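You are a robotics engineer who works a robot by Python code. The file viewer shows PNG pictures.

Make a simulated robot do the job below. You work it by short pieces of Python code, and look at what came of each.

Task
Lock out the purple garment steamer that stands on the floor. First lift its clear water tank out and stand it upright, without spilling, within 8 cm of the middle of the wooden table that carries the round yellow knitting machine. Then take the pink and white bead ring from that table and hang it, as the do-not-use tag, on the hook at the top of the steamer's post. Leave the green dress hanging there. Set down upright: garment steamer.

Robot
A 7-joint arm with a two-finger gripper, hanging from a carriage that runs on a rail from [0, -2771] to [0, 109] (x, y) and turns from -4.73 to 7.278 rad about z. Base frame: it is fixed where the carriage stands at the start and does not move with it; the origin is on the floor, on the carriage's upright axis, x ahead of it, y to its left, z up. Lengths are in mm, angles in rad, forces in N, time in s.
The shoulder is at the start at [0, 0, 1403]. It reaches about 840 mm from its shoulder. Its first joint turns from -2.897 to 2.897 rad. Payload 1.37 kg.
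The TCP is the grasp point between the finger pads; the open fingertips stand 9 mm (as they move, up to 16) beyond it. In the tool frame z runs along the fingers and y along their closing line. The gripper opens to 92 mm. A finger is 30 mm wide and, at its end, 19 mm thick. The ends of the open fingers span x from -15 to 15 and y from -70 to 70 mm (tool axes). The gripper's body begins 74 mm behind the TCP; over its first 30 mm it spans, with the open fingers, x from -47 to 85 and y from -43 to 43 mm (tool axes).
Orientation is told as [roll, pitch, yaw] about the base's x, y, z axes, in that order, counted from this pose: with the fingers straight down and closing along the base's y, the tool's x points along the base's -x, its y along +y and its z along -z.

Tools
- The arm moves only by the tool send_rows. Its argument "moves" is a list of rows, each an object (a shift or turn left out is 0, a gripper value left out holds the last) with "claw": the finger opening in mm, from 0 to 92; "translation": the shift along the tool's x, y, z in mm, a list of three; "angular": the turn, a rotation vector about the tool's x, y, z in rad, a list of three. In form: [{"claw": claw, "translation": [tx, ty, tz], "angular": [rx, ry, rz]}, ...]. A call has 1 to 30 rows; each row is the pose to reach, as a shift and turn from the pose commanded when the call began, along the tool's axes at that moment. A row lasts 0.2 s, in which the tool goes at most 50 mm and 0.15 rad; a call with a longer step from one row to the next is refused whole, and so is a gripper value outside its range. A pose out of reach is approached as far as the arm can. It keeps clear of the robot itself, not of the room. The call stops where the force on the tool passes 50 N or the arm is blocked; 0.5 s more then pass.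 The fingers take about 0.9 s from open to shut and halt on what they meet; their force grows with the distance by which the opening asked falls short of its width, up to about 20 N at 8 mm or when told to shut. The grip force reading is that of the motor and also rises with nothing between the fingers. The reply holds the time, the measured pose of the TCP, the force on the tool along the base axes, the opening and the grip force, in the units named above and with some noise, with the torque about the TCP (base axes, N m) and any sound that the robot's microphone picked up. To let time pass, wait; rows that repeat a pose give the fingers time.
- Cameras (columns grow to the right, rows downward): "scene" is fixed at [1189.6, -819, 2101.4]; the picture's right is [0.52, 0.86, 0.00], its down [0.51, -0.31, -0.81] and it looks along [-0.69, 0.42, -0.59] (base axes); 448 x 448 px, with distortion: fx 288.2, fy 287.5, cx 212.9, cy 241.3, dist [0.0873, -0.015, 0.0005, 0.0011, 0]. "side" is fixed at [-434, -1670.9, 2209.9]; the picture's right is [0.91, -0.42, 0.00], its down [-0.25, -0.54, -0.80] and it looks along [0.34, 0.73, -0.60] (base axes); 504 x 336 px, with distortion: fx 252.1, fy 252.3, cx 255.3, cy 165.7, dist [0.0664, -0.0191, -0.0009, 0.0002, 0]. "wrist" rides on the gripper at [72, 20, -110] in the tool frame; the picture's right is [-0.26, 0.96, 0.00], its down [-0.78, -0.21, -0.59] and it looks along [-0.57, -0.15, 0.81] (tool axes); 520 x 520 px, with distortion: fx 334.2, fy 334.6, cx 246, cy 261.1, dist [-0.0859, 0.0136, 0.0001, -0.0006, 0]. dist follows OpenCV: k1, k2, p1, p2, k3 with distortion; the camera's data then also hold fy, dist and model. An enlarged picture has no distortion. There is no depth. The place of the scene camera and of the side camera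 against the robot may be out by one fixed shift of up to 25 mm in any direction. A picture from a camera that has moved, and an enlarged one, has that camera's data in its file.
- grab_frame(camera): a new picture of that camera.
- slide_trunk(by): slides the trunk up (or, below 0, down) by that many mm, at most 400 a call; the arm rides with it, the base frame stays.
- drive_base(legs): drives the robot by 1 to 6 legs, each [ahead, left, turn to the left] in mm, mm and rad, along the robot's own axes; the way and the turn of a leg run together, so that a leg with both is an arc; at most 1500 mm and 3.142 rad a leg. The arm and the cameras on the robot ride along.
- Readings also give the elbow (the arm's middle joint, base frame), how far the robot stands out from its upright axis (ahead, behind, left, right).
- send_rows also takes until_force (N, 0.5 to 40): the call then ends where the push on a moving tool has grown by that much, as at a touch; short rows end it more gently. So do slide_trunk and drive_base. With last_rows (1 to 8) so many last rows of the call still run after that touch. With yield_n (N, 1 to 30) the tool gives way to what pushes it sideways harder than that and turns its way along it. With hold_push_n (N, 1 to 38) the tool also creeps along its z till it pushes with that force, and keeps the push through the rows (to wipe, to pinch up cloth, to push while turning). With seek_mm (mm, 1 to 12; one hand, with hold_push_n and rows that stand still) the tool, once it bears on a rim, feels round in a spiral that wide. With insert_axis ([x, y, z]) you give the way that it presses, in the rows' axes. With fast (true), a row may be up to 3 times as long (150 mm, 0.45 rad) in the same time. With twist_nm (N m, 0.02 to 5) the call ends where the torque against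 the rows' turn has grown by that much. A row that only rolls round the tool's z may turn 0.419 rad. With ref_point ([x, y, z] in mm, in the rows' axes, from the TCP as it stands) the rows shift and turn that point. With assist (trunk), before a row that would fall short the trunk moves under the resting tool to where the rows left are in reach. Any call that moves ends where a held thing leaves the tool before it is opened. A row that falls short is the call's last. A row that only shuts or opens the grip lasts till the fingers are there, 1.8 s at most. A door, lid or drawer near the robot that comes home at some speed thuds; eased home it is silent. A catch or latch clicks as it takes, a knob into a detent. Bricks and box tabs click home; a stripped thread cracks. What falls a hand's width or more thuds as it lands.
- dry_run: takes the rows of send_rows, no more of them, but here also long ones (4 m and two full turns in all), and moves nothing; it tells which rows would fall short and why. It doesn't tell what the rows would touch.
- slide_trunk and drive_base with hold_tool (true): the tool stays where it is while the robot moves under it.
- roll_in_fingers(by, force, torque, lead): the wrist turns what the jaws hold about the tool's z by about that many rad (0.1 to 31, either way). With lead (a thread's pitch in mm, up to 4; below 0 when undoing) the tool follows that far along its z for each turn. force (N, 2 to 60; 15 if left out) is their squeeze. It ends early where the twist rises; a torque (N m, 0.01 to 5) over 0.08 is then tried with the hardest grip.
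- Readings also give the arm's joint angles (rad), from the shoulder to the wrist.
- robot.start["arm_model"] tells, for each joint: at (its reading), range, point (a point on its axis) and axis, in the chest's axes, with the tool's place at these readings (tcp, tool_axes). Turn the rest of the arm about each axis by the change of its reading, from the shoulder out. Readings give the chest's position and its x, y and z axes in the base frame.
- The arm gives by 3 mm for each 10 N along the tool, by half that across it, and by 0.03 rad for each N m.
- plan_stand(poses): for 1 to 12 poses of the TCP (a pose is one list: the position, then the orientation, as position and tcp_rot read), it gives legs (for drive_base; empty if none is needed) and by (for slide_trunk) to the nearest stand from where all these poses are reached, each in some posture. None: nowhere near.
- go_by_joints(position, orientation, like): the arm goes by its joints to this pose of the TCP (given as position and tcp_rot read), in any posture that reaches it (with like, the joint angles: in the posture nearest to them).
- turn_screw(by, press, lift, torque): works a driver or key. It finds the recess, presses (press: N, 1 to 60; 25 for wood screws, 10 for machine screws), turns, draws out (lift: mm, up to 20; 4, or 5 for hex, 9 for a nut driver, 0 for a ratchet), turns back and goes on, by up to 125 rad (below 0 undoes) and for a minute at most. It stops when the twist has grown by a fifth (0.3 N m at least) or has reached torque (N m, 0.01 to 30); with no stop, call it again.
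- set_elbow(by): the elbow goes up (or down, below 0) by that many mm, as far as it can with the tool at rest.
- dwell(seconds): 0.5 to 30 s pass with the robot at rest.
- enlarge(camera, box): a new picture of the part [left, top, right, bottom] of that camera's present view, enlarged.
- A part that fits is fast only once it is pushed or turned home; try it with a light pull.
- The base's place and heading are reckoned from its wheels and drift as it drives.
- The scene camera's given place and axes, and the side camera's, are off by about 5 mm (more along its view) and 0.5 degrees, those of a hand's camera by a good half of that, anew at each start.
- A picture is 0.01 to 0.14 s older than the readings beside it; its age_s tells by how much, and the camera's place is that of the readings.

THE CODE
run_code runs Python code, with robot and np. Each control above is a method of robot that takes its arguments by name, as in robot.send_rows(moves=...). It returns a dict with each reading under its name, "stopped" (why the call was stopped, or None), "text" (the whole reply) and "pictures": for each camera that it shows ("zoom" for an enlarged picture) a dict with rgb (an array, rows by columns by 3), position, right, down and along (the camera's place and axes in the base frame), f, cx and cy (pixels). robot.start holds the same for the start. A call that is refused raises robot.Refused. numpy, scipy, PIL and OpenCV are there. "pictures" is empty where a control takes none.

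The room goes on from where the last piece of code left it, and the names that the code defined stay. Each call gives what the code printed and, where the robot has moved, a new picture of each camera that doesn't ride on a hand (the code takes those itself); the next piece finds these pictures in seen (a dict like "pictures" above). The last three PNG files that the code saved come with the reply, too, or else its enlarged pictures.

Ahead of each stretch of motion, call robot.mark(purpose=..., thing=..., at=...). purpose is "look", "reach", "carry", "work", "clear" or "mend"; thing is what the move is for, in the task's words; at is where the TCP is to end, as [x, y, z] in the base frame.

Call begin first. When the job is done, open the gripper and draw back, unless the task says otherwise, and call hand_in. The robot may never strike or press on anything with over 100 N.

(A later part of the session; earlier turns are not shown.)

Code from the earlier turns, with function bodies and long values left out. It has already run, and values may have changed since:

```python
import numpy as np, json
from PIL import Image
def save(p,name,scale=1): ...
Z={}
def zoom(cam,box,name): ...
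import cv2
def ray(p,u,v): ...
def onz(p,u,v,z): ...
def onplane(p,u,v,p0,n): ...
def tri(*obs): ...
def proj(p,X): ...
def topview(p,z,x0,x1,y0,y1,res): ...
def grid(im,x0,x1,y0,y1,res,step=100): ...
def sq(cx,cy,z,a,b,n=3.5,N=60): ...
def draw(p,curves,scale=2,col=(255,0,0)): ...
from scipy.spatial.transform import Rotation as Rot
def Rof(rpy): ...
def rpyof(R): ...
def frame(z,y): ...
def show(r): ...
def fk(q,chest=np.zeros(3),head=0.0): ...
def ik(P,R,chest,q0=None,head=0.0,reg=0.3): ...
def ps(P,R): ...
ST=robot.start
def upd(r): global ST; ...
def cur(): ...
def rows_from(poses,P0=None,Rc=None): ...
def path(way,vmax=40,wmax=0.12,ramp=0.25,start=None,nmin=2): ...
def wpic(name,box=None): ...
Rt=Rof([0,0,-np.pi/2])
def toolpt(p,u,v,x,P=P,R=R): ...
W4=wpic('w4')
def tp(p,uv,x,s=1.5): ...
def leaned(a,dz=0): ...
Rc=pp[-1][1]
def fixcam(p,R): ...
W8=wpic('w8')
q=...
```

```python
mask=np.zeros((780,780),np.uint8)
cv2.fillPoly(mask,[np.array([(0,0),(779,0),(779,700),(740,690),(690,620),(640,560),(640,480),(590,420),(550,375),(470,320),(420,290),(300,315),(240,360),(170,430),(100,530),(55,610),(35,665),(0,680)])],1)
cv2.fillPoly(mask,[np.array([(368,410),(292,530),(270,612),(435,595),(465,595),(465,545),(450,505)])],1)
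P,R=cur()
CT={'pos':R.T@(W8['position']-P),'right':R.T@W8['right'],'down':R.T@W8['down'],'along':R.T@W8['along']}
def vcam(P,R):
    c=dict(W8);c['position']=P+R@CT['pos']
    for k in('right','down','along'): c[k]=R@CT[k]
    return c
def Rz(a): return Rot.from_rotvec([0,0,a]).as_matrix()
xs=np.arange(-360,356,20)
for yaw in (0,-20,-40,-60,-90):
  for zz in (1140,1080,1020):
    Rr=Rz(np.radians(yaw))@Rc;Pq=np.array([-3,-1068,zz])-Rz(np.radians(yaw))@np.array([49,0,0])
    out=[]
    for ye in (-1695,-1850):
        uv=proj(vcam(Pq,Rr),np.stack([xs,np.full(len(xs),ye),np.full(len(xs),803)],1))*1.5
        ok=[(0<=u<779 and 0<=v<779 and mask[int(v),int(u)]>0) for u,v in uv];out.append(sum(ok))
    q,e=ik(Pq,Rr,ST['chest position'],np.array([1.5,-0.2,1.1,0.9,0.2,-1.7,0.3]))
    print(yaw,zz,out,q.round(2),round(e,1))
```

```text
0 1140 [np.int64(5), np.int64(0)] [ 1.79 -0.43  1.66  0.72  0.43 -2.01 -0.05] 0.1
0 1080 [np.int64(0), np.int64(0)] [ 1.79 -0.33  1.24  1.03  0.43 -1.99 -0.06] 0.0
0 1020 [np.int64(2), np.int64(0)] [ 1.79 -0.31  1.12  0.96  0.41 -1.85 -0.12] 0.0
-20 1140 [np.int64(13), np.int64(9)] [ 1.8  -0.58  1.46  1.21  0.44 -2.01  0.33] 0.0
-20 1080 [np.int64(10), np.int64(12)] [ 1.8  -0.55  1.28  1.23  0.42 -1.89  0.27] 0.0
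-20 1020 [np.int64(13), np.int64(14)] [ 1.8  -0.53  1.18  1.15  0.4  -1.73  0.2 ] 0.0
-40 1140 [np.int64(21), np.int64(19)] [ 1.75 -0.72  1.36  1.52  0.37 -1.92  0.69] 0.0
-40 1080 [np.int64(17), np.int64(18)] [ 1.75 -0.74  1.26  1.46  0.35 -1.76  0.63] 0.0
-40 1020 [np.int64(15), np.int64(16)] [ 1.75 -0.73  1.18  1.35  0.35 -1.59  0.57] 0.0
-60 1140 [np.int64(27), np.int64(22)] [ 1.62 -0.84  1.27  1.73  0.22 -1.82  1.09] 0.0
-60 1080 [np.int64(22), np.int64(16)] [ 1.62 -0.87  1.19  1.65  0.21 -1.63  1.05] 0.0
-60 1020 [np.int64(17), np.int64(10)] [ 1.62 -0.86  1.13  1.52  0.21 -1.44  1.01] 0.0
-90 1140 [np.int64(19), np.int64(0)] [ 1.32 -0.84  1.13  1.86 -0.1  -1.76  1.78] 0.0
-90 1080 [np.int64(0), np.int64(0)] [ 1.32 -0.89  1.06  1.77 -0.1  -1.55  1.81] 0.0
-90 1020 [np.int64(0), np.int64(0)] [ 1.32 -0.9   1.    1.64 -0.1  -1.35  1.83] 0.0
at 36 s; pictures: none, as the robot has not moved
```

```python
YW=np.radians(-35);Rp=Rz(YW)@Rc
OFFT=Rz(YW)@np.array([49,0,0])
H=np.array([-3,-1068,1050])-OFFT
pp=path([([270,-1000,1160],Rz(YW*0.45)@Rc,None),(H,Rp,None)],vmax=42,ramp=0.3)
rows=rows_from(pp);d=robot.dry_run(moves=rows);print(len(rows),d['text'])
if 'every row' in d['text']:
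    robot.mark(purpose='carry',thing='clear water tank',at=[float(H[0]),float(H[1]),938])
    upd(robot.send_rows(moves=rows))
    W9=wpic('w9')
```

```text
21 every row is in reach
stopped: None t 40.9 pos [-41.6, -1039.4, 1050.0] rot [0.403, 0.002, -2.184] F [0.1, -0.2, -4.6] T [0.11, 0.19, 0.03] open 1.1 gf 16.7
  q [1.765, -0.436, 0.764, 1.702, 0.382, -1.841, 0.553] elbow [-2.1, -720.0, 1177.2] chest [0.2, -702.7, 1453.4] base [1.2, -705.9, -0.001] trunk [-654.0, 6.0]
   ["joints allow a turn about the tool's z of: [2.443, -3.491]"]
at 41 s; pictures: scene, side, w9.png
```

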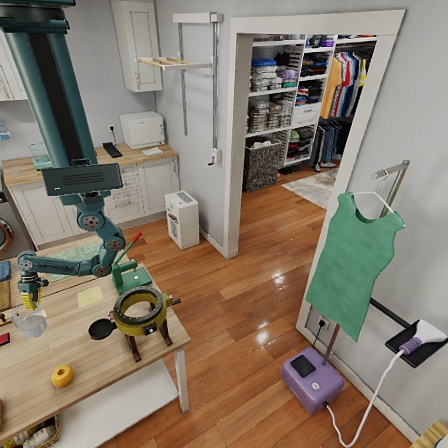

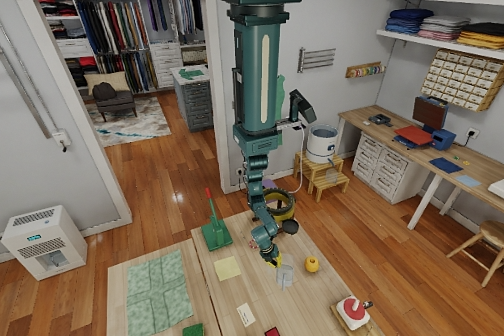

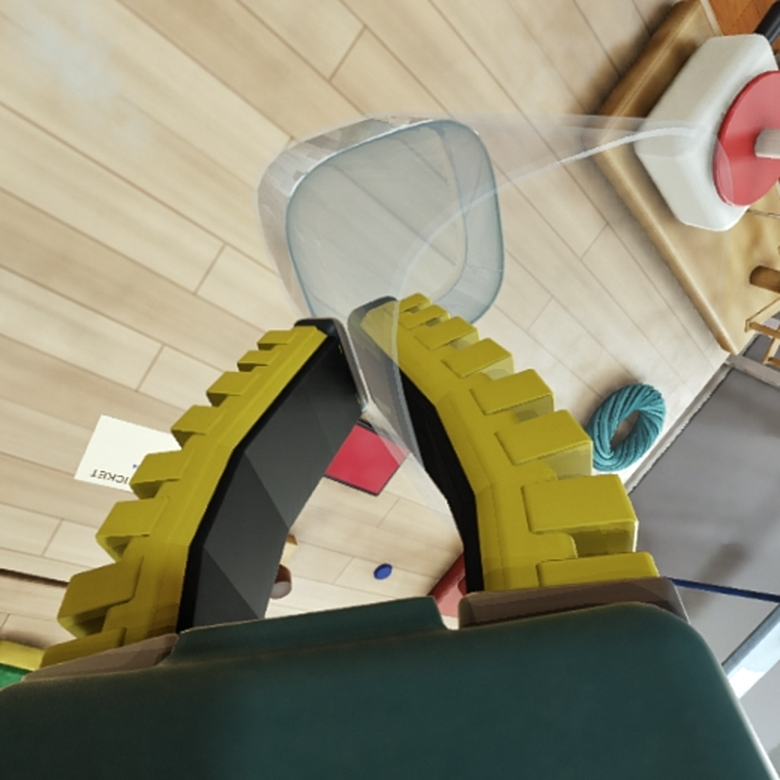

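```python
P,R=cur();W9f=fixcam(W9,R);W8f=fixcam(W8,Rc)
print('label corner',tri((W9f,103/1.5,415/1.5),(Z['table2'],252,275)))
for z in (798,803,808):
    print(z,'far',[onz(W9f,u/1.5,v/1.5,z).round()[:2] for u,v in [(628,483),(670,428),(722,365)]],
      'seam',[onz(W9f,u/1.5,v/1.5,z).round()[:2] for u,v in [(0,571),(62,583)]],
      '+x',[onz(W8f,u/1.5,v/1.5,z).round()[:2] for u,v in [(0,66),(100,243),(185,398)]])
print('stain',onz(W9f,75/1.5,45/1.5,803),'board',onz(W9f,597/1.5,112/1.5,803))
print('yarn',tri((W8f,88/1.5,485/1.5),(Z['table1'],118,299)),tri((W8f,88/1.5,485/1.5),(Z['ring1'],449,272)))
zoom('scene',[0,280,70,350],'h1');zoom('side',[250,235,320,300],'h2')
zoom('wrist',[390,210,520,340],'edge')
```

```text
label corner (array([ -207.6, -1040.9,   802.2]), [5.6, 5.6])
798 far [array([  -39., -1681.]), array([   57., -1672.]), array([  166., -1674.])] seam [array([ -383., -1026.]), array([ -382., -1076.])] +x [array([ 343., -659.]), array([ 344., -814.]), array([  339., -1000.])]
803 far [array([  -38., -1671.]), array([   56., -1662.]), array([  164., -1664.])] seam [array([ -378., -1026.]), array([ -377., -1075.])] +x [array([ 343., -660.]), array([ 344., -813.]), array([ 339., -997.])]
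808 far [array([  -38., -1661.]), array([   55., -1653.]), array([  161., -1654.])] seam [array([ -373., -1025.]), array([ -372., -1073.])] +x [array([ 344., -660.]), array([ 345., -812.]), array([ 340., -994.])]
stain [  -6.94003865 -921.62992129  803.        ] board [  202.89662928 -1241.25695962   803.        ]
yarn (array([  210.7, -1022.9,   841.1]), [0.7, 0.7]) (array([  229. , -1014.3,   865.2]), [9.6, 9.6])
h1 (448, 448, 3) {'position': array([1189.6, -819. , 2101.4]), 'right': array([0.5175, 0.8557, 0.    ]), 'down': array([ 0.5057, -0.3059, -0.8067]), 'along': array([-0.6902,  0.4175, -0.591 ]), 'f': 1882.2, 'cx': 1346.6, 'cy': -243.2, 'age_s': 0.029}
h2 (332, 504, 3) {'position': array([ -434. , -1670.9,  2209.9]), 'right': array([ 0.9082, -0.4186,  0.    ]), 'down': array([-0.2497, -0.5417, -0.8026]), 'along': array([ 0.336 ,  0.7289, -0.5965]), 'f': 1319.1, 'cx': 97.8, 'cy': -359.7, 'age_s': 0.053}
edge (520, 520, 3) {'position': array([ -22.7, -966.7, 1157.6]), 'right': array([ 0.5741, -0.7266,  0.3773]), 'down': array([-0.7978, -0.393 ,  0.4572]), 'along': array([-0.184 , -0.5635, -0.8054]), 'f': 1189.6, 'cx': -521.5, 'cy': 207.0, 'age_s': 0.043}
at 41 s; pictures: h1.png, h2.png, edge.png
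```

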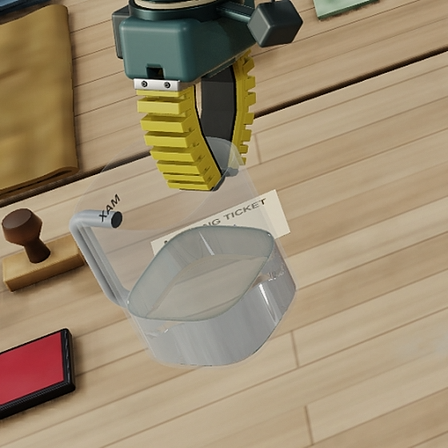

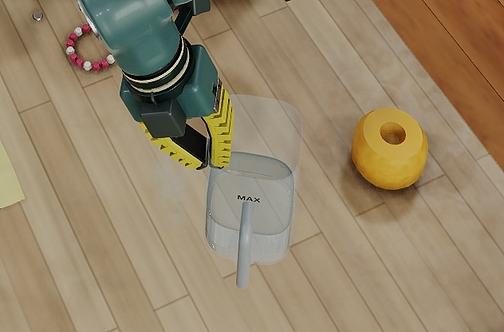

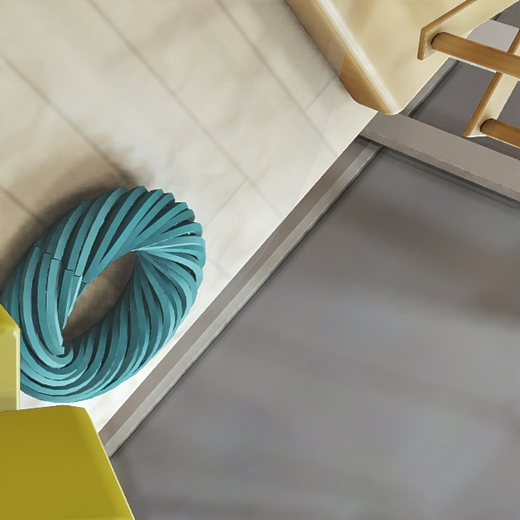

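```python
def tankcurves(c,zb,yaw,h=157,a=47,ab=45):
    out=[]
    for z,aa in((zb,ab),(zb+h,a)):
        s=sq(0,0,z,aa,aa,n=4)@Rz(yaw).T;s[:,:2]+=c;out.append(s)
    return out
W4f=fixcam(W4,Rt)
i1=draw(W4f,tankcurves([541,309],193,0),1.5)
pv=P+R[:,2]*7
c=pv[:2]+(Rz(YW)@np.array([45.2,1,0]))[:2]
cv=tankcurves(c,pv[2]-124.5,YW)
i2=draw(W9f,cv,1.5)
Image.fromarray(np.hstack([i1[:560],i2[:560]])).save('fit.png')
i3=draw(Z['h1'],cv+[np.array([pv,pv+[0,0,3]])],1.5);i4=draw(Z['h2'],cv+[np.array([pv,pv+[0,0,3]])],2)
Image.fromarray(np.hstack([i3[:664],i4])).save('fit2.png')
print(c,pv)
```

```text
[   -1.74824401 -1066.07584063] [  -39.34749285 -1040.96933775  1043.56079271]
at 41 s; pictures: fit.png, fit2.png
```

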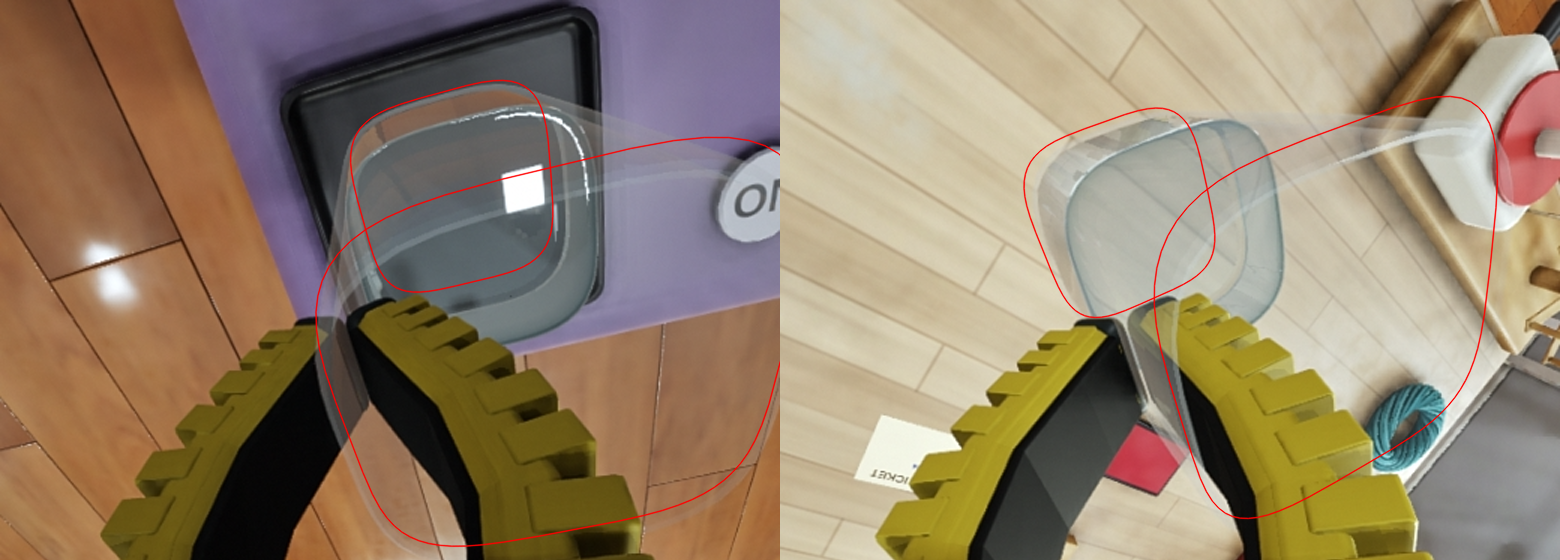

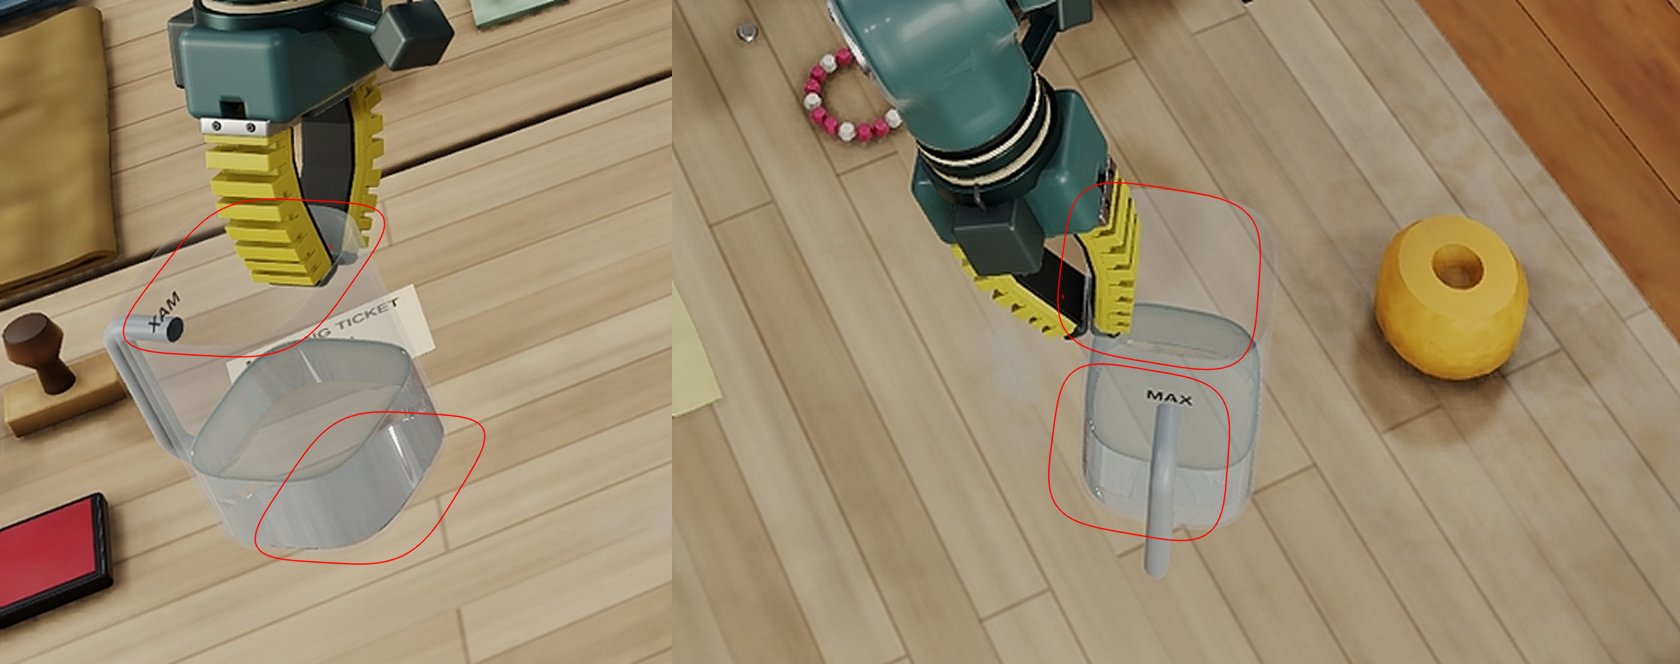

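```python
Rd=Rz(YW)@Rot.from_rotvec([0,-np.radians(21.8),0]).as_matrix()@Rt
robot.mark(purpose='carry',thing='clear water tank',at=[-52,-1026,930])
upd(robot.send_rows(moves=rows_from(path([([-52,-1026,954],Rd,None)],vmax=30,ramp=0.3))))
if ST['stopped'] is None:
    upd(robot.send_rows(moves=rows_from([(np.array([-52,-1026,z]),Rd,None) for z in np.arange(949,911,-4)]),until_force=3.5))
W10=wpic('w10')
zoom('scene',[10,300,80,370],'h1');zoom('side',[250,245,320,310],'h2')
```

```text
stopped: None t 42.3 pos [-52.4, -1026.9, 955.3] rot [0.38, 0.0, -2.181] F [0.4, -0.2, -4.6] T [0.17, 0.21, 0.02] open 1.1 gf 17.1
  q [1.789, -0.422, 0.609, 1.559, 0.349, -1.595, 0.424] elbow [0.8, -704.2, 1166.7] chest [0.2, -702.7, 1453.4] base [1.2, -705.9, -0.001] trunk [-654.0, 6.0]
   ["joints allow a turn about the tool's z of: [2.618, -3.316]"]
stopped: stopped in row 10: the force on the tool changed by as much as was asked; the commanded pose now lies on the row's line, as far along as the tool got t 44.8 pos [-52.7, -1027.4, 920.4] rot [0.38, 0.0, -2.181] F [1.4, -0.6, -2.7] T [0.15, 0.15, -0.03] open 1.3 gf 16.7
  q [1.787, -0.387, 0.552, 1.478, 0.351, -1.499, 0.391] elbow [-1.2, -702.5, 1165.6] chest [0.2, -702.8, 1453.4] base [1.2, -705.9, -0.001] trunk [-654.0, 6.0]
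   ["joints allow a turn about the tool's z of: [2.618, -3.316]", "stopped in row 10: the force on the tool changed by as much as was asked; the commanded pose now lies on the row's line, as far along as the tool got"]
h1 (448, 448, 3) {'position': array([1189.6, -819. , 2101.4]), 'right': array([0.5175, 0.8557, 0.    ]), 'down': array([ 0.5057, -0.3059, -0.8067]), 'along': array([-0.6902,  0.4175, -0.591 ]), 'f': 1884.6, 'cx': 1284.8, 'cy': -369.9, 'age_s': 0.039}
h2 (332, 504, 3) {'position': array([ -434. , -1670.9,  2209.9]), 'right': array([ 0.9082, -0.4186,  0.    ]), 'down': array([-0.2497, -0.5417, -0.8026]), 'along': array([ 0.336 ,  0.7289, -0.5965]), 'f': 1324.1, 'cx': 97.4, 'cy': -412.3, 'age_s': 0.03}
at 45 s; pictures: scene, side, w10.png, h1.png, h2.png
```

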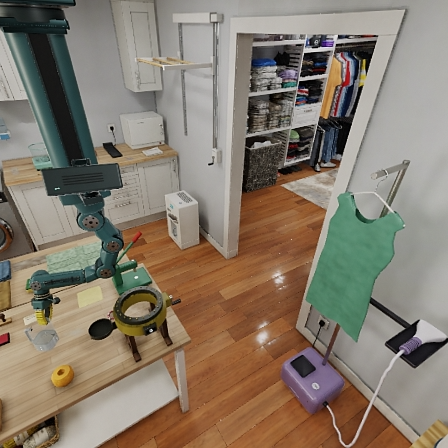

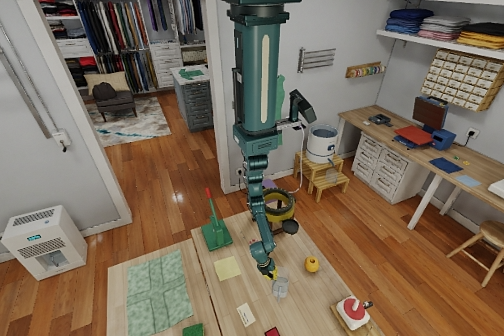

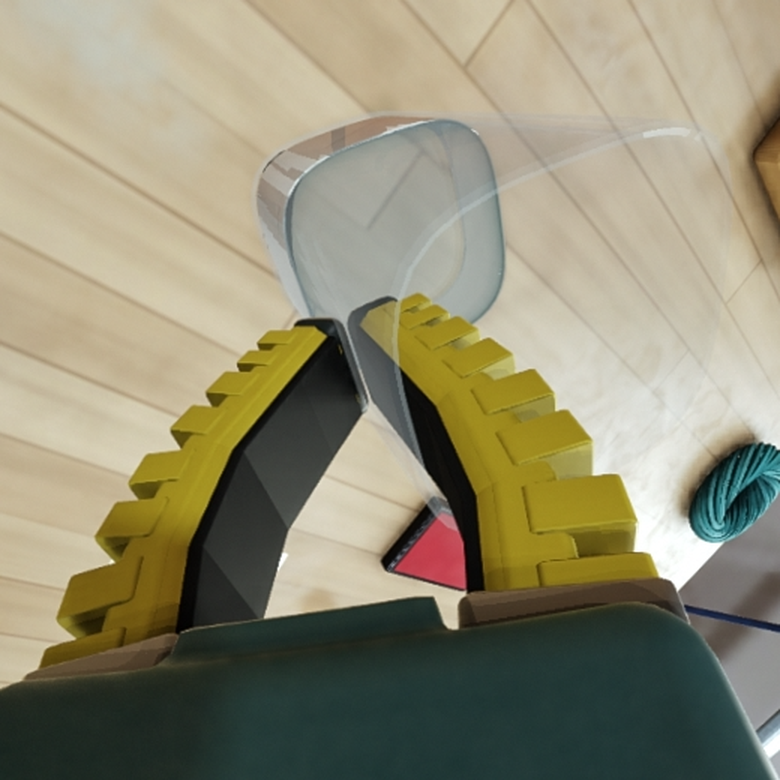

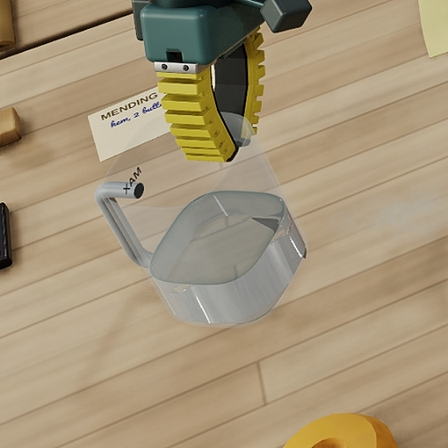

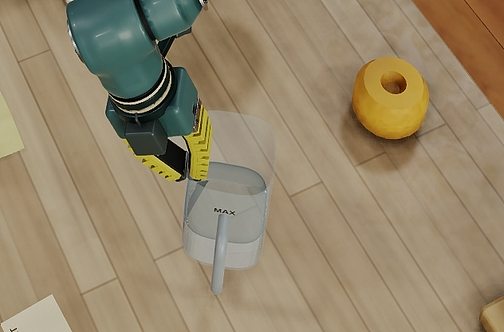

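```python
TILT=np.radians(10)
Rg=Rot.from_rotvec([0,-TILT,0]).as_matrix()@Rof([0,0,0])
print(Rg.round(2))
def knit_clear(pts):
    out=[]
    fa=pts[4]+(pts[4]-pts[3])/np.linalg.norm(pts[4]-pts[3])*0
    return pts.round()
for yc in (-350,-400,-450):
    chs=[0,yc,1453]
    q,e=ik(np.array([-18,-728,815]),Rg,chs,np.array([1.6,-0.2,0.5,1.2,0,-1.4,-1.6]));print(yc,q.round(2),round(e,1),fk(q,chs)[2][2:].round().tolist())
Rx90=Rot.from_rotvec([np.pi/2,0,0]).as_matrix()
for extra in (0,5,10):
  Rh=Rz(-np.radians(extra))@Rx90@Rg
  for yc in (-50,0,50,100):
    chs=[0,yc,1456]
    for q0 in ([0,1.2,0.3,0.6,1.57,1.2,0],[0,1.2,0.3,0.6,-1.57,-1.2,0]):
        q,e=ik(np.array([600,275,1630]),Rh,chs,np.array(q0));print(extra,yc,q.round(2),round(e,1))
zoom('side',[243,232,267,256],'ring2')
```

```text
[[-0.98  0.    0.17]
 [ 0.    1.    0.  ]
 [-0.17  0.   -0.98]]
-350 [ 1.56  0.13  0.28  0.84  0.18 -1.25 -1.62] 0.0 [[0.0, -371.0, 1299.0], [1.0, -466.0, 1170.0], [1.0, -543.0, 1107.0], [-57.0, -728.0, 1035.0], [-45.0, -728.0, 966.0]]
-400 [ 1.56 -0.1   0.38  1.03  0.18 -1.3  -1.61] 0.0 [[-0.0, -384.0, 1298.0], [1.0, -460.0, 1157.0], [1.0, -540.0, 1098.0], [-57.0, -728.0, 1035.0], [-45.0, -728.0, 966.0]]
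-450 [ 1.56 -0.3   0.43  1.19  0.18 -1.31 -1.61] 0.0 [[-0.0, -404.0, 1304.0], [0.0, -458.0, 1154.0], [1.0, -539.0, 1096.0], [-57.0, -728.0, 1035.0], [-45.0, -728.0, 966.0]]
0 -50 [-0.21  1.46  0.58  0.14  1.34 -1.26  0.65] 0.0
0 -50 [-0.17  1.6  -0.04  0.4  -1.71  1.25 -2.72] 0.0
0 0 [-0.12  1.35  0.66  0.25  1.38 -1.35  0.71] 0.0
0 0 [-0.09  1.54  0.01  0.48 -1.69  1.34 -2.68] 0.0
0 50 [-0.02  1.3   0.65  0.35  1.44 -1.42  0.75] 0.0
0 50 [-0.    1.51  0.02  0.51 -1.65  1.41 -2.67] 0.0
0 100 [ 0.07  1.3   0.6   0.42  1.5  -1.5   0.76] 0.0
0 100 [ 0.08  1.53  0.01  0.49 -1.61  1.49 -2.68] 0.0
5 -50 [-0.23  1.34  0.82  0.03  1.27 -1.17  0.68] 0.0
5 -50 [-0.17  1.45  0.07  0.57 -1.8   1.19 -2.58] 0.0
5 0 [-0.14  1.21  0.87  0.21  1.3  -1.27  0.76] 0.0
5 0 [-0.09  1.4   0.1   0.62 -1.76  1.28 -2.55] 0.0
5 50 [-0.04  1.16  0.85  0.35  1.35 -1.36  0.81] 0.0
5 50 [-0.    1.39  0.11  0.65 -1.72  1.35 -2.55] 0.0
5 100 [ 0.06  1.16  0.79  0.44  1.42 -1.43  0.83] 0.0
5 100 [ 0.08  1.4   0.1   0.64 -1.67  1.42 -2.57] 0.0
10 -50 [-0.26  1.21  0.99  0.03  1.16 -1.1   0.76] 0.0
10 -50 [-0.18  1.34  0.16  0.68 -1.89  1.14 -2.46] 0.0
10 0 [-0.16  1.12  1.05  0.13  1.21 -1.2   0.8 ] 0.0
10 0 [-0.09  1.3   0.18  0.73 -1.85  1.22 -2.45] 0.0
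10 50 [-0.06  1.05  1.01  0.33  1.26 -1.29  0.86] 0.0
10 50 [-0.    1.29  0.18  0.76 -1.79  1.29 -2.45] 0.0
10 100 [ 0.04  1.04  0.95  0.44  1.33 -1.37  0.88] 0.0
10 100 [ 0.08  1.3   0.17  0.76 -1.73  1.36 -2.47] 0.0
ring2 (332, 504, 3) {'position': array([ -434. , -1670.9,  2209.9]), 'right': array([ 0.9082, -0.4186,  0.    ]), 'down': array([-0.2497, -0.5417, -0.8026]), 'along': array([ 0.336 ,  0.7289, -0.5965]), 'f': 3538.4, 'cx': 256.4, 'cy': -926.3, 'age_s': 0.03}
at 45 s; pictures: ring2.png
```

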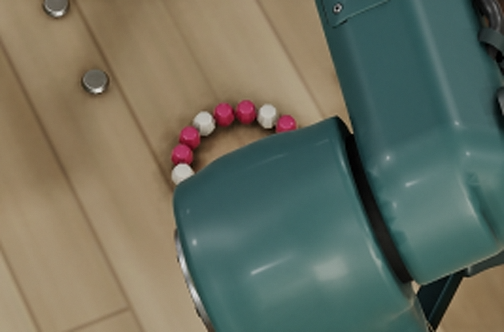

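```python
robot.mark(purpose='clear',thing='clear water tank',at=[-53,-1028,1015])
P1=np.array([-52.5,-1027,918.5])
pp=[(P1,Rd,None),(P1,Rd,34)]
Rm=Rz(YW)@Rot.from_rotvec([0,-np.radians(15),0]).as_matrix()@Rt
pp+=path([([-52.5,-1027,950],Rd,34),([-52.5,-1027,988],Rm,34),([-53,-1028,1015],Rg,92)],vmax=22,wmax=0.14,ramp=0.12,start=(P1,Rd))
rows=rows_from(pp);d=robot.dry_run(moves=rows);print(len(rows),d['text'])
for p_ in pp: print(p_[0].round(),rpyof(p_[1]).round(2),p_[2])
```

```text
24 every row is in reach
[  -52. -1027.   918.] [ 0.38  0.   -2.18] None
[  -52. -1027.   918.] [ 0.38  0.   -2.18] 34
[  -52. -1027.   924.] [ 0.38  0.   -2.18] 34
[  -52. -1027.   937.] [ 0.38  0.   -2.18] 34
[  -52. -1027.   957.] [ 0.36  0.   -2.18] 34
[  -52. -1027.   982.] [ 0.29  0.   -2.18] 34
[  -53. -1027.   990.] [ 0.26 -0.01 -2.12] 92
[  -53. -1027.   994.] [ 0.26 -0.04 -1.99] 92
[  -53. -1027.   997.] [ 0.26 -0.06 -1.85] 92
[  -53. -1027.  1000.] [ 0.25 -0.08 -1.72] 92
[  -53. -1027.  1002.] [ 0.24 -0.1  -1.59] 92
[  -53. -1027.  1005.] [ 0.23 -0.12 -1.46] 92
[  -53. -1027.  1007.] [ 0.21 -0.14 -1.32] 92
[  -53. -1027.  1009.] [ 0.2  -0.16 -1.19] 92
[  -53. -1027.  1010.] [ 0.18 -0.17 -1.06] 92
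[  -53. -1027.  1011.] [ 0.16 -0.18 -0.92] 92
[  -53. -1027.  1012.] [ 0.13 -0.19 -0.79] 92
[  -53. -1028.  1013.] [ 0.11 -0.19 -0.65] 92
[  -53. -1028.  1014.] [ 0.09 -0.2  -0.52] 92
[  -53. -1028.  1014.] [ 0.06 -0.19 -0.38] 92
[  -53. -1028.  1015.] [ 0.04 -0.19 -0.24] 92
[  -53. -1028.  1015.] [ 0.02 -0.18 -0.12] 92
[  -53. -1028.  1015.] [ 0.01 -0.18 -0.03] 92
[  -53. -1028.  1015.] [ 0.   -0.17 -0.  ] 92
at 45 s; pictures: scene, side
```

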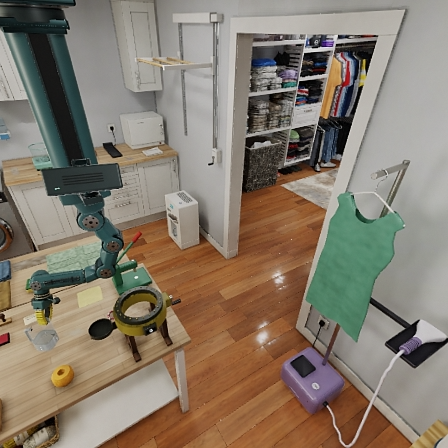

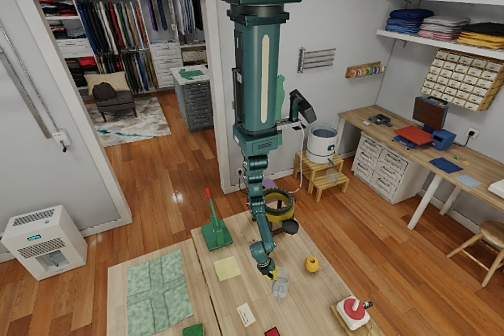

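```python
pp=[(p_[0],p_[1],(34 if 1<=i<9 else p_[2])) for i,p_ in enumerate(pp)]
upd(robot.send_rows(moves=rows_from(pp)))
W11=wpic('w11')
zoom('scene',[10,300,80,370],'h1');zoom('side',[250,245,320,310],'h2')
```

```text
stopped: None t 50.2 pos [-52.6, -1025.4, 1014.0] rot [0.0, -0.171, 0.001] F [0.0, 0.0, -0.2] T [0.0, -0.01, -0.01] open 91.9 gf 0.1
  q [1.662, -0.304, 0.668, 1.571, 0.182, -1.948, -1.6] elbow [-3.9, -744.4, 1176.8] chest [0.2, -702.9, 1453.4] base [1.2, -705.9, -0.001] trunk [-654.0, 6.0]
   ["joints allow a turn about the tool's z of: [4.538, -1.396]"]
h1 (448, 448, 3) {'position': array([1189.6, -819. , 2101.4]), 'right': array([0.5175, 0.8557, 0.    ]), 'down': array([ 0.5057, -0.3059, -0.8067]), 'along': array([-0.6902,  0.4175, -0.591 ]), 'f': 1884.6, 'cx': 1284.8, 'cy': -369.9, 'age_s': 0.044}
h2 (332, 504, 3) {'position': array([ -434. , -1670.9,  2209.9]), 'right': array([ 0.9082, -0.4186,  0.    ]), 'down': array([-0.2497, -0.5417, -0.8026]), 'along': array([ 0.336 ,  0.7289, -0.5965]), 'f': 1324.1, 'cx': 97.4, 'cy': -412.3, 'age_s': 0.035}
at 50 s; pictures: scene, side, w11.png, h1.png, h2.png
```

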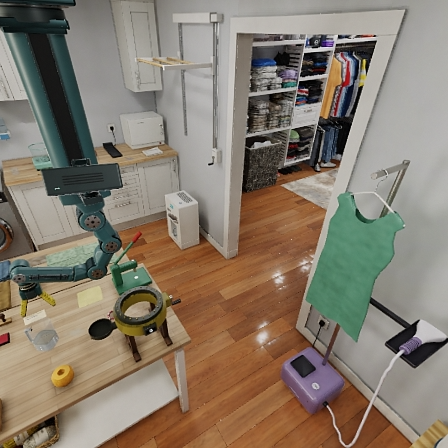

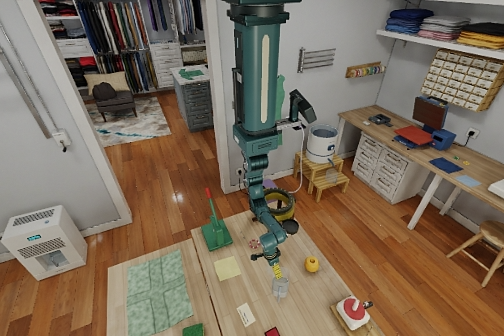

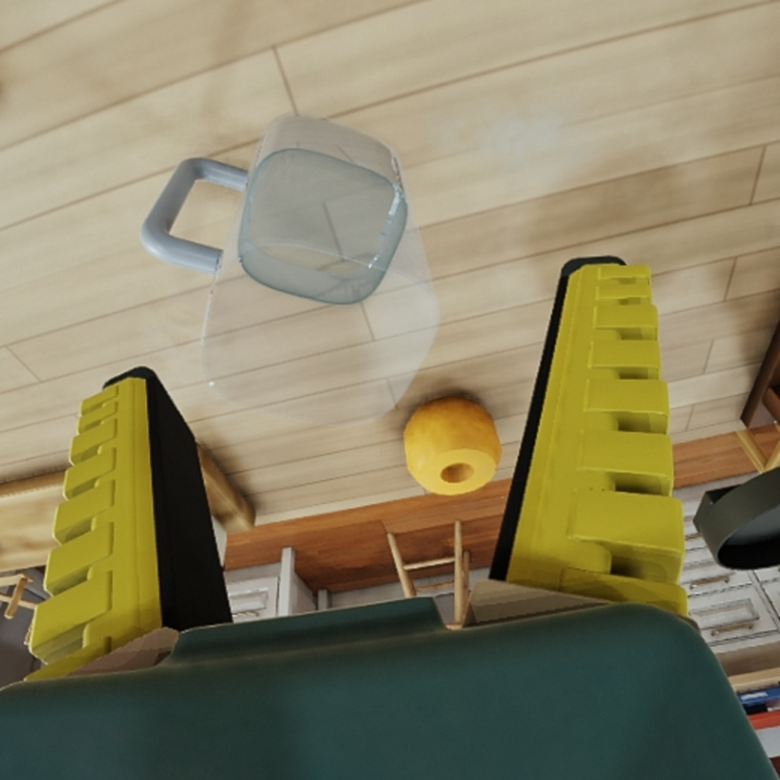

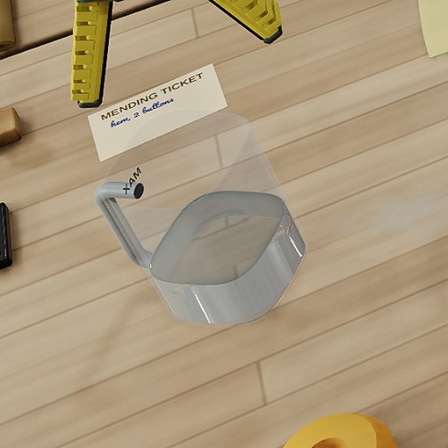

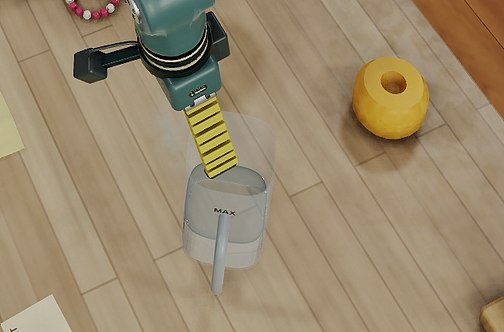

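```python
W11f=fixcam(W11,cur()[1])
print('yarn',tri((W11f,457/1.5,472/1.5),(W8f,88/1.5,485/1.5)))
robot.mark(purpose='reach',thing='pink and white bead ring',at=[-18,-728,808])
upd(robot.drive_base(legs=[[0,298,0]]))
W12=wpic('w12')
```

```text
yarn (array([  220.6, -1009.4,   862.1]), [0.2, 0.2])
stopped: None t 52.4 pos [-54.4, -727.6, 1014.0] rot [0.002, -0.171, -0.004] F [-0.5, -0.1, 1.5] T [-0.01, -0.01, 0.03] open 91.9 gf 0.1
  q [1.662, -0.304, 0.668, 1.571, 0.182, -1.948, -1.597] elbow [-7.1, -445.8, 1173.7] chest [-1.1, -405.5, 1454.2] base [3.0, -406.5, -0.003] trunk [-654.0, 6.0]
at 52 s; pictures: scene, side, w12.png
```

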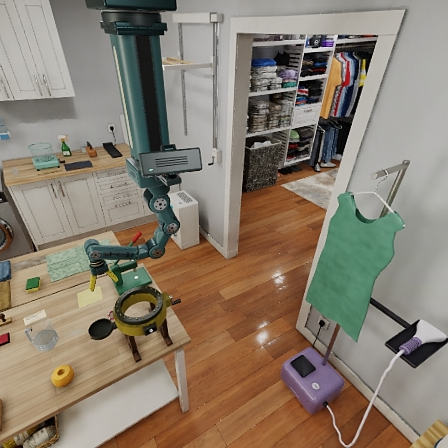

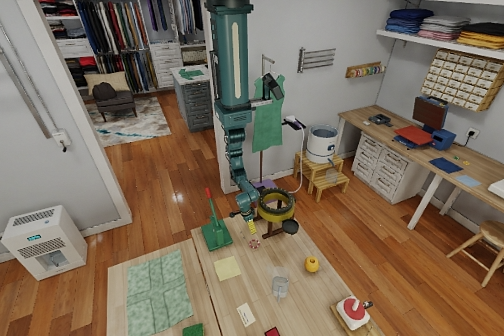

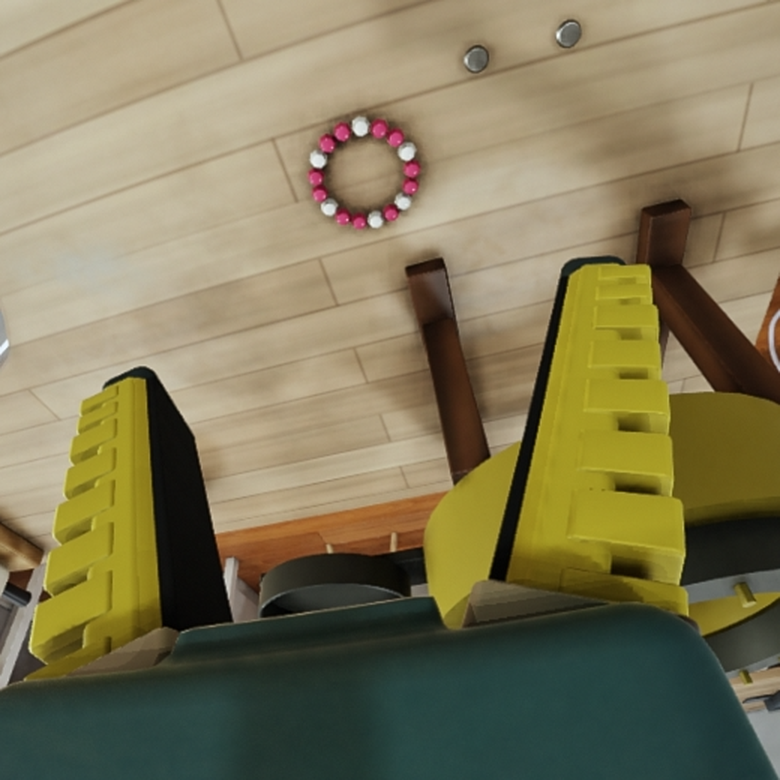

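```python
P,R=cur();W12f=fixcam(W12,R)
wb=np.array([(361,126),(407,151),(403,201),(376,219),(330,207),(318,159)])/1.5-0.17
for z in (795,800,805,810):
    X=np.array([onz(W12f,u,v,z) for u,v in wb]);c=X.mean(0);print(z,c.round(1),np.linalg.norm(X-c,axis=1).round(1))
print(X.round(1))
zoom('wrist',[195,65,295,165],'ringw')
```

```text
795 [ -17.7 -725.2  795. ] [32.1 30.4 28.7 28.6 30.2 32.2]
800 [ -19.7 -724.8  800. ] [31.6 29.9 28.3 28.1 29.7 31.7]
805 [ -21.7 -724.5  805. ] [31.1 29.5 27.8 27.7 29.2 31.2]
810 [ -23.7 -724.1  810. ] [30.6 29.  27.4 27.2 28.7 30.7]
[[ -53.8 -718.7  810. ]
 [ -32.9 -696.6  810. ]
 [  -3.5 -705.7  810. ]
 [   3.5 -725.   810. ]
 [ -12.6 -750.6  810. ]
 [ -43.  -748.   810. ]]
ringw (520, 520, 3) {'position': array([-144.8, -708. , 1110.6]), 'right': array([0.2634, 0.9636, 0.0448]), 'down': array([ 0.6677, -0.2157,  0.7125]), 'along': array([ 0.6962, -0.1577, -0.7003]), 'f': 1646.5, 'cx': 264.6, 'cy': 996.3, 'age_s': 0.038}
at 52 s; pictures: ringw.png
```

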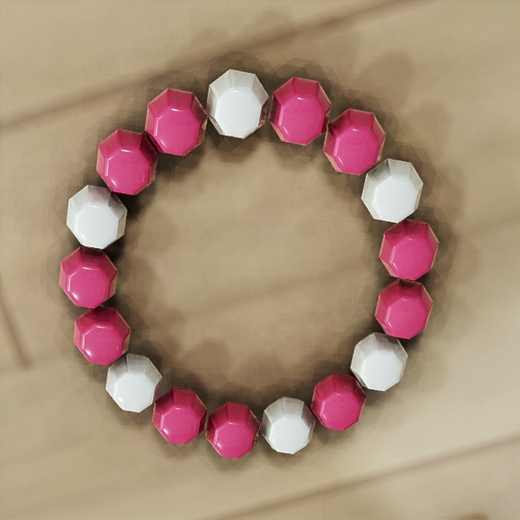

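```python
B1=np.array([(238,104),(300,111),(354,142),(392,190),(409,249),(403,309),(379,361),(338,402),(287,425),(233,430),(180,416),(134,382),(102,336),(88,277),(97,216),(127,161),(176,121)])
RW=fixcam(Z['ringw'],R)
def circ(X):
    A=np.c_[2*X[:,:2],np.ones(len(X))];s=np.linalg.lstsq(A,(X[:,:2]**2).sum(1),rcond=None)[0]
    r=np.sqrt(s[2]+s[0]**2+s[1]**2);return s[:2].round(1),round(r,1),np.std(np.linalg.norm(X[:,:2]-s[:2],axis=1)).round(2)
for z in (795,800,805,810): print(z,circ(np.array([onz(RW,u,v,z) for u,v in B1])))
robot.mark(purpose='reach',thing='pink and white bead ring',at=[-21,-724,806])
Hh=np.array([-21,-724,803])-Rg[:,2]*55
upd(robot.send_rows(moves=rows_from(path([(Hh,Rg,84)],vmax=36,ramp=0.3))))
W13=wpic('w13')
```

```text
795 (array([ -19.2, -725.7]), np.float64(30.5), np.float64(0.07))
800 (array([ -21.2, -725.3]), np.float64(30.0), np.float64(0.07))
805 (array([ -23.2, -724.9]), np.float64(29.5), np.float64(0.07))
810 (array([ -25.2, -724.6]), np.float64(29.0), np.float64(0.07))
stopped: None t 54.2 pos [-29.9, -724.6, 858.5] rot [0.002, -0.171, -0.004] F [0.2, 0.8, 0.4] T [-0.02, -0.01, -0.01] open 84.3 gf 1.0
  q [1.588, -0.187, 0.398, 1.243, 0.171, -1.461, -1.611] elbow [-4.3, -442.9, 1154.9] chest [0.3, -403.7, 1455.9] base [3.0, -406.0, -0.003] trunk [-654.0, 6.0]
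   ["joints allow a turn about the tool's z of: [4.538, -1.396]"]
at 54 s; pictures: scene, side, w13.png
```

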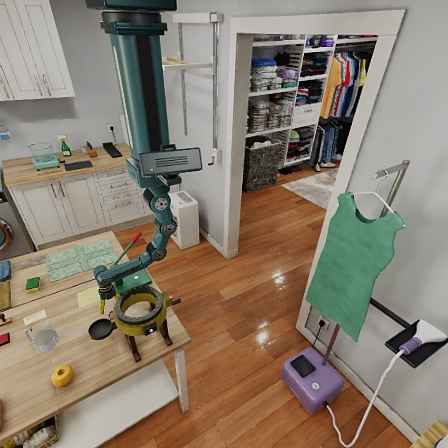

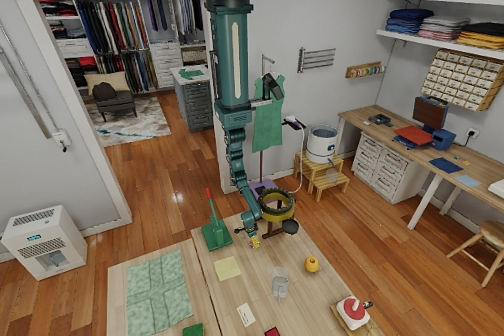

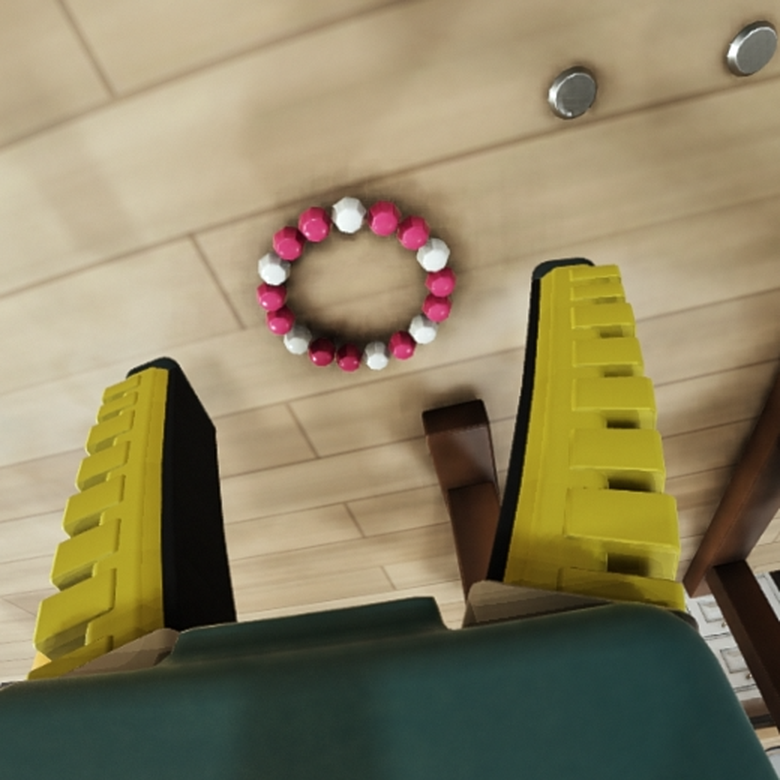

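```python
P,R=cur();W13f=fixcam(W13,R)
B2=np.array([(348,214),(384,218),(413,233),(433,255),(440,282),(437,307),(423,329),(402,345),(376,355),(349,357),(321,351),(297,339),(279,320),(271,297),(273,269),(288,243),(314,224)])/1.5-0.17
for z in (795,800,805,810): print(z,circ(np.array([onz(W13f,u,v,z) for u,v in B2])),circ(np.array([onz(RW,u,v,z) for u,v in B1])))
XX=np.array([tri((W13f,*b),(RW,*a))[0] for a,b in zip(B1,B2)]);print(XX.mean(0),XX[:,2].std())
print('snap',tri((W13f,572/1.5,93/1.5),(W12f,476/1.5,58/1.5)),tri((W13f,751/1.5,49/1.5),(W12f,568/1.5,33/1.5)))
for uv in [(216,428),(226,540),(236,622)]: print('L far',tp(W13,uv,-15))
for uv in [(167,370),(163,480),(163,626)]: print('L near yel',tp(W13,uv,15))
for uv in [(541,279),(533,420),(504,580)]: print('R near yel',tp(W13,uv,15))
for uv in [(532,272),(545,260),(590,261)]: print('R cap',tp(W13,uv,15))
for uv in [(178,366),(165,357),(130,371)]: print('L cap',tp(W13,uv,15))
```

```text
795 (array([ -16. , -726.3]), np.float64(31.9), np.float64(0.18)) (array([ -19.2, -725.7]), np.float64(30.5), np.float64(0.07))
800 (array([ -19.4, -725.5]), np.float64(30.9), np.float64(0.17)) (array([ -21.2, -725.3]), np.float64(30.0), np.float64(0.07))
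805 (array([ -22.7, -724.6]), np.float64(29.9), np.float64(0.16)) (array([ -23.2, -724.9]), np.float64(29.5), np.float64(0.07))
810 (array([ -26. , -723.8]), np.float64(28.9), np.float64(0.16)) (array([ -25.2, -724.6]), np.float64(29.0), np.float64(0.07))
[ -23.96470588 -724.53529412  807.17058824] 1.2615418698059009
snap (array([ -70.3, -650. ,  807.6]), [0.1, 0.1]) (array([ -69.8, -600.1,  805.8]), [0.1, 0.1])
L far [-15.  -51.8  16.1]
L far [-15.  -36.3 -31.5]
L far [-15.  -28.6 -54.1]
L near yel [ 15.  -49.9   6.2]
L near yel [ 15.  -34.1 -39.7]
L near yel [ 15.  -22.5 -71.8]
R near yel [15.  52.5  6.5]
R near yel [ 15.   37.3 -43.5]
R near yel [ 15.   26.3 -72.1]
R cap [15.  51.6 11.4]
R cap [15.  56.4 16.6]
R cap [15.  65.9 10. ]
L cap [ 15.  -46.7   6.9]
L cap [ 15.  -53.7  14.5]
L cap [ 15.  -64.2  11.3]
at 54 s; pictures: none, as the robot has not moved
```

```python
TILT=np.radians(6)
Rg=Rot.from_rotvec([0,-TILT,0]).as_matrix()@Rof([0,0,0])
RC=np.array([-22.5,-724.6,806.5])
def at(z): return np.array([RC[0]-np.tan(TILT)*(z-RC[2]),RC[1],z])
robot.mark(purpose='reach',thing='pink and white bead ring',at=at(817).round().tolist())
upd(robot.send_rows(moves=rows_from(path([(at(829),Rg,73)],vmax=16,ramp=0.3))))
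W14=wpic('w14')
```

```text
stopped: None t 55.2 pos [-25.2, -725.8, 828.9] rot [-0.006, -0.109, 0.005] F [0.3, 0.5, 0.9] T [0.0, 0.01, -0.01] open 73.9 gf 1.2
  q [1.531, -0.143, 0.337, 1.157, 0.113, -1.346, -1.566] elbow [1.3, -447.8, 1152.2] chest [0.3, -403.8, 1455.9] base [3.0, -406.0, -0.003] trunk [-654.0, 6.0]
   ["joints allow a turn about the tool's z of: [4.538, -1.396]"]
at 55 s; pictures: scene, side, w14.png
```

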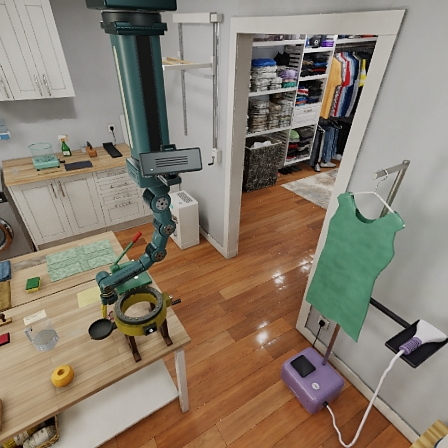

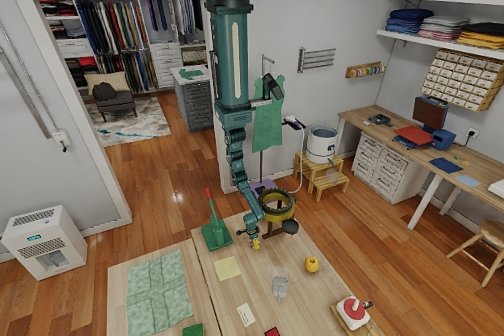

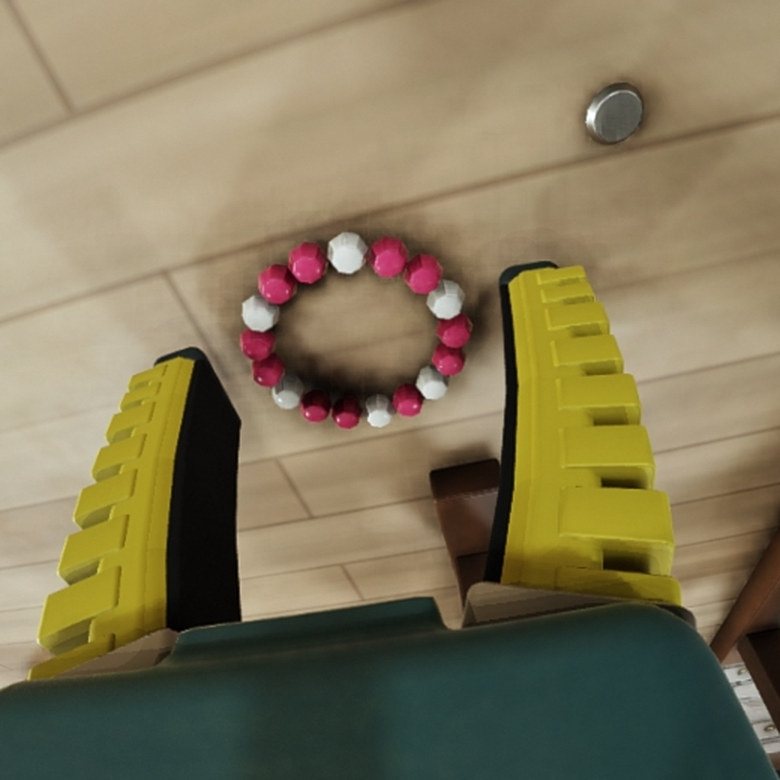

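```python
upd(robot.send_rows(moves=rows_from([(at(z),Rg,None) for z in np.arange(826,803,-2.0)]),until_force=2.5))
W15=wpic('w15')
```

```text
stopped: stopped in row 8: the force on the tool changed by as much as was asked; the commanded pose now lies on the row's line, as far along as the tool got t 57.3 pos [-23.3, -724.2, 815.5] rot [0.001, -0.103, 0.002] F [0.3, 0.4, 2.0] T [-0.07, 0.05, -0.01] open 73.0 gf 1.4
  q [1.518, -0.117, 0.309, 1.112, 0.105, -1.302, -1.555] elbow [-0.4, -447.3, 1154.2] chest [0.3, -403.8, 1455.9] base [3.0, -406.0, -0.003] trunk [-654.0, 6.0]
   ["joints allow a turn about the tool's z of: [4.538, -1.396]", "stopped in row 8: the force on the tool changed by as much as was asked; the commanded pose now lies on the row's line, as far along as the tool got"]
at 57 s; pictures: scene, side, w15.png
```

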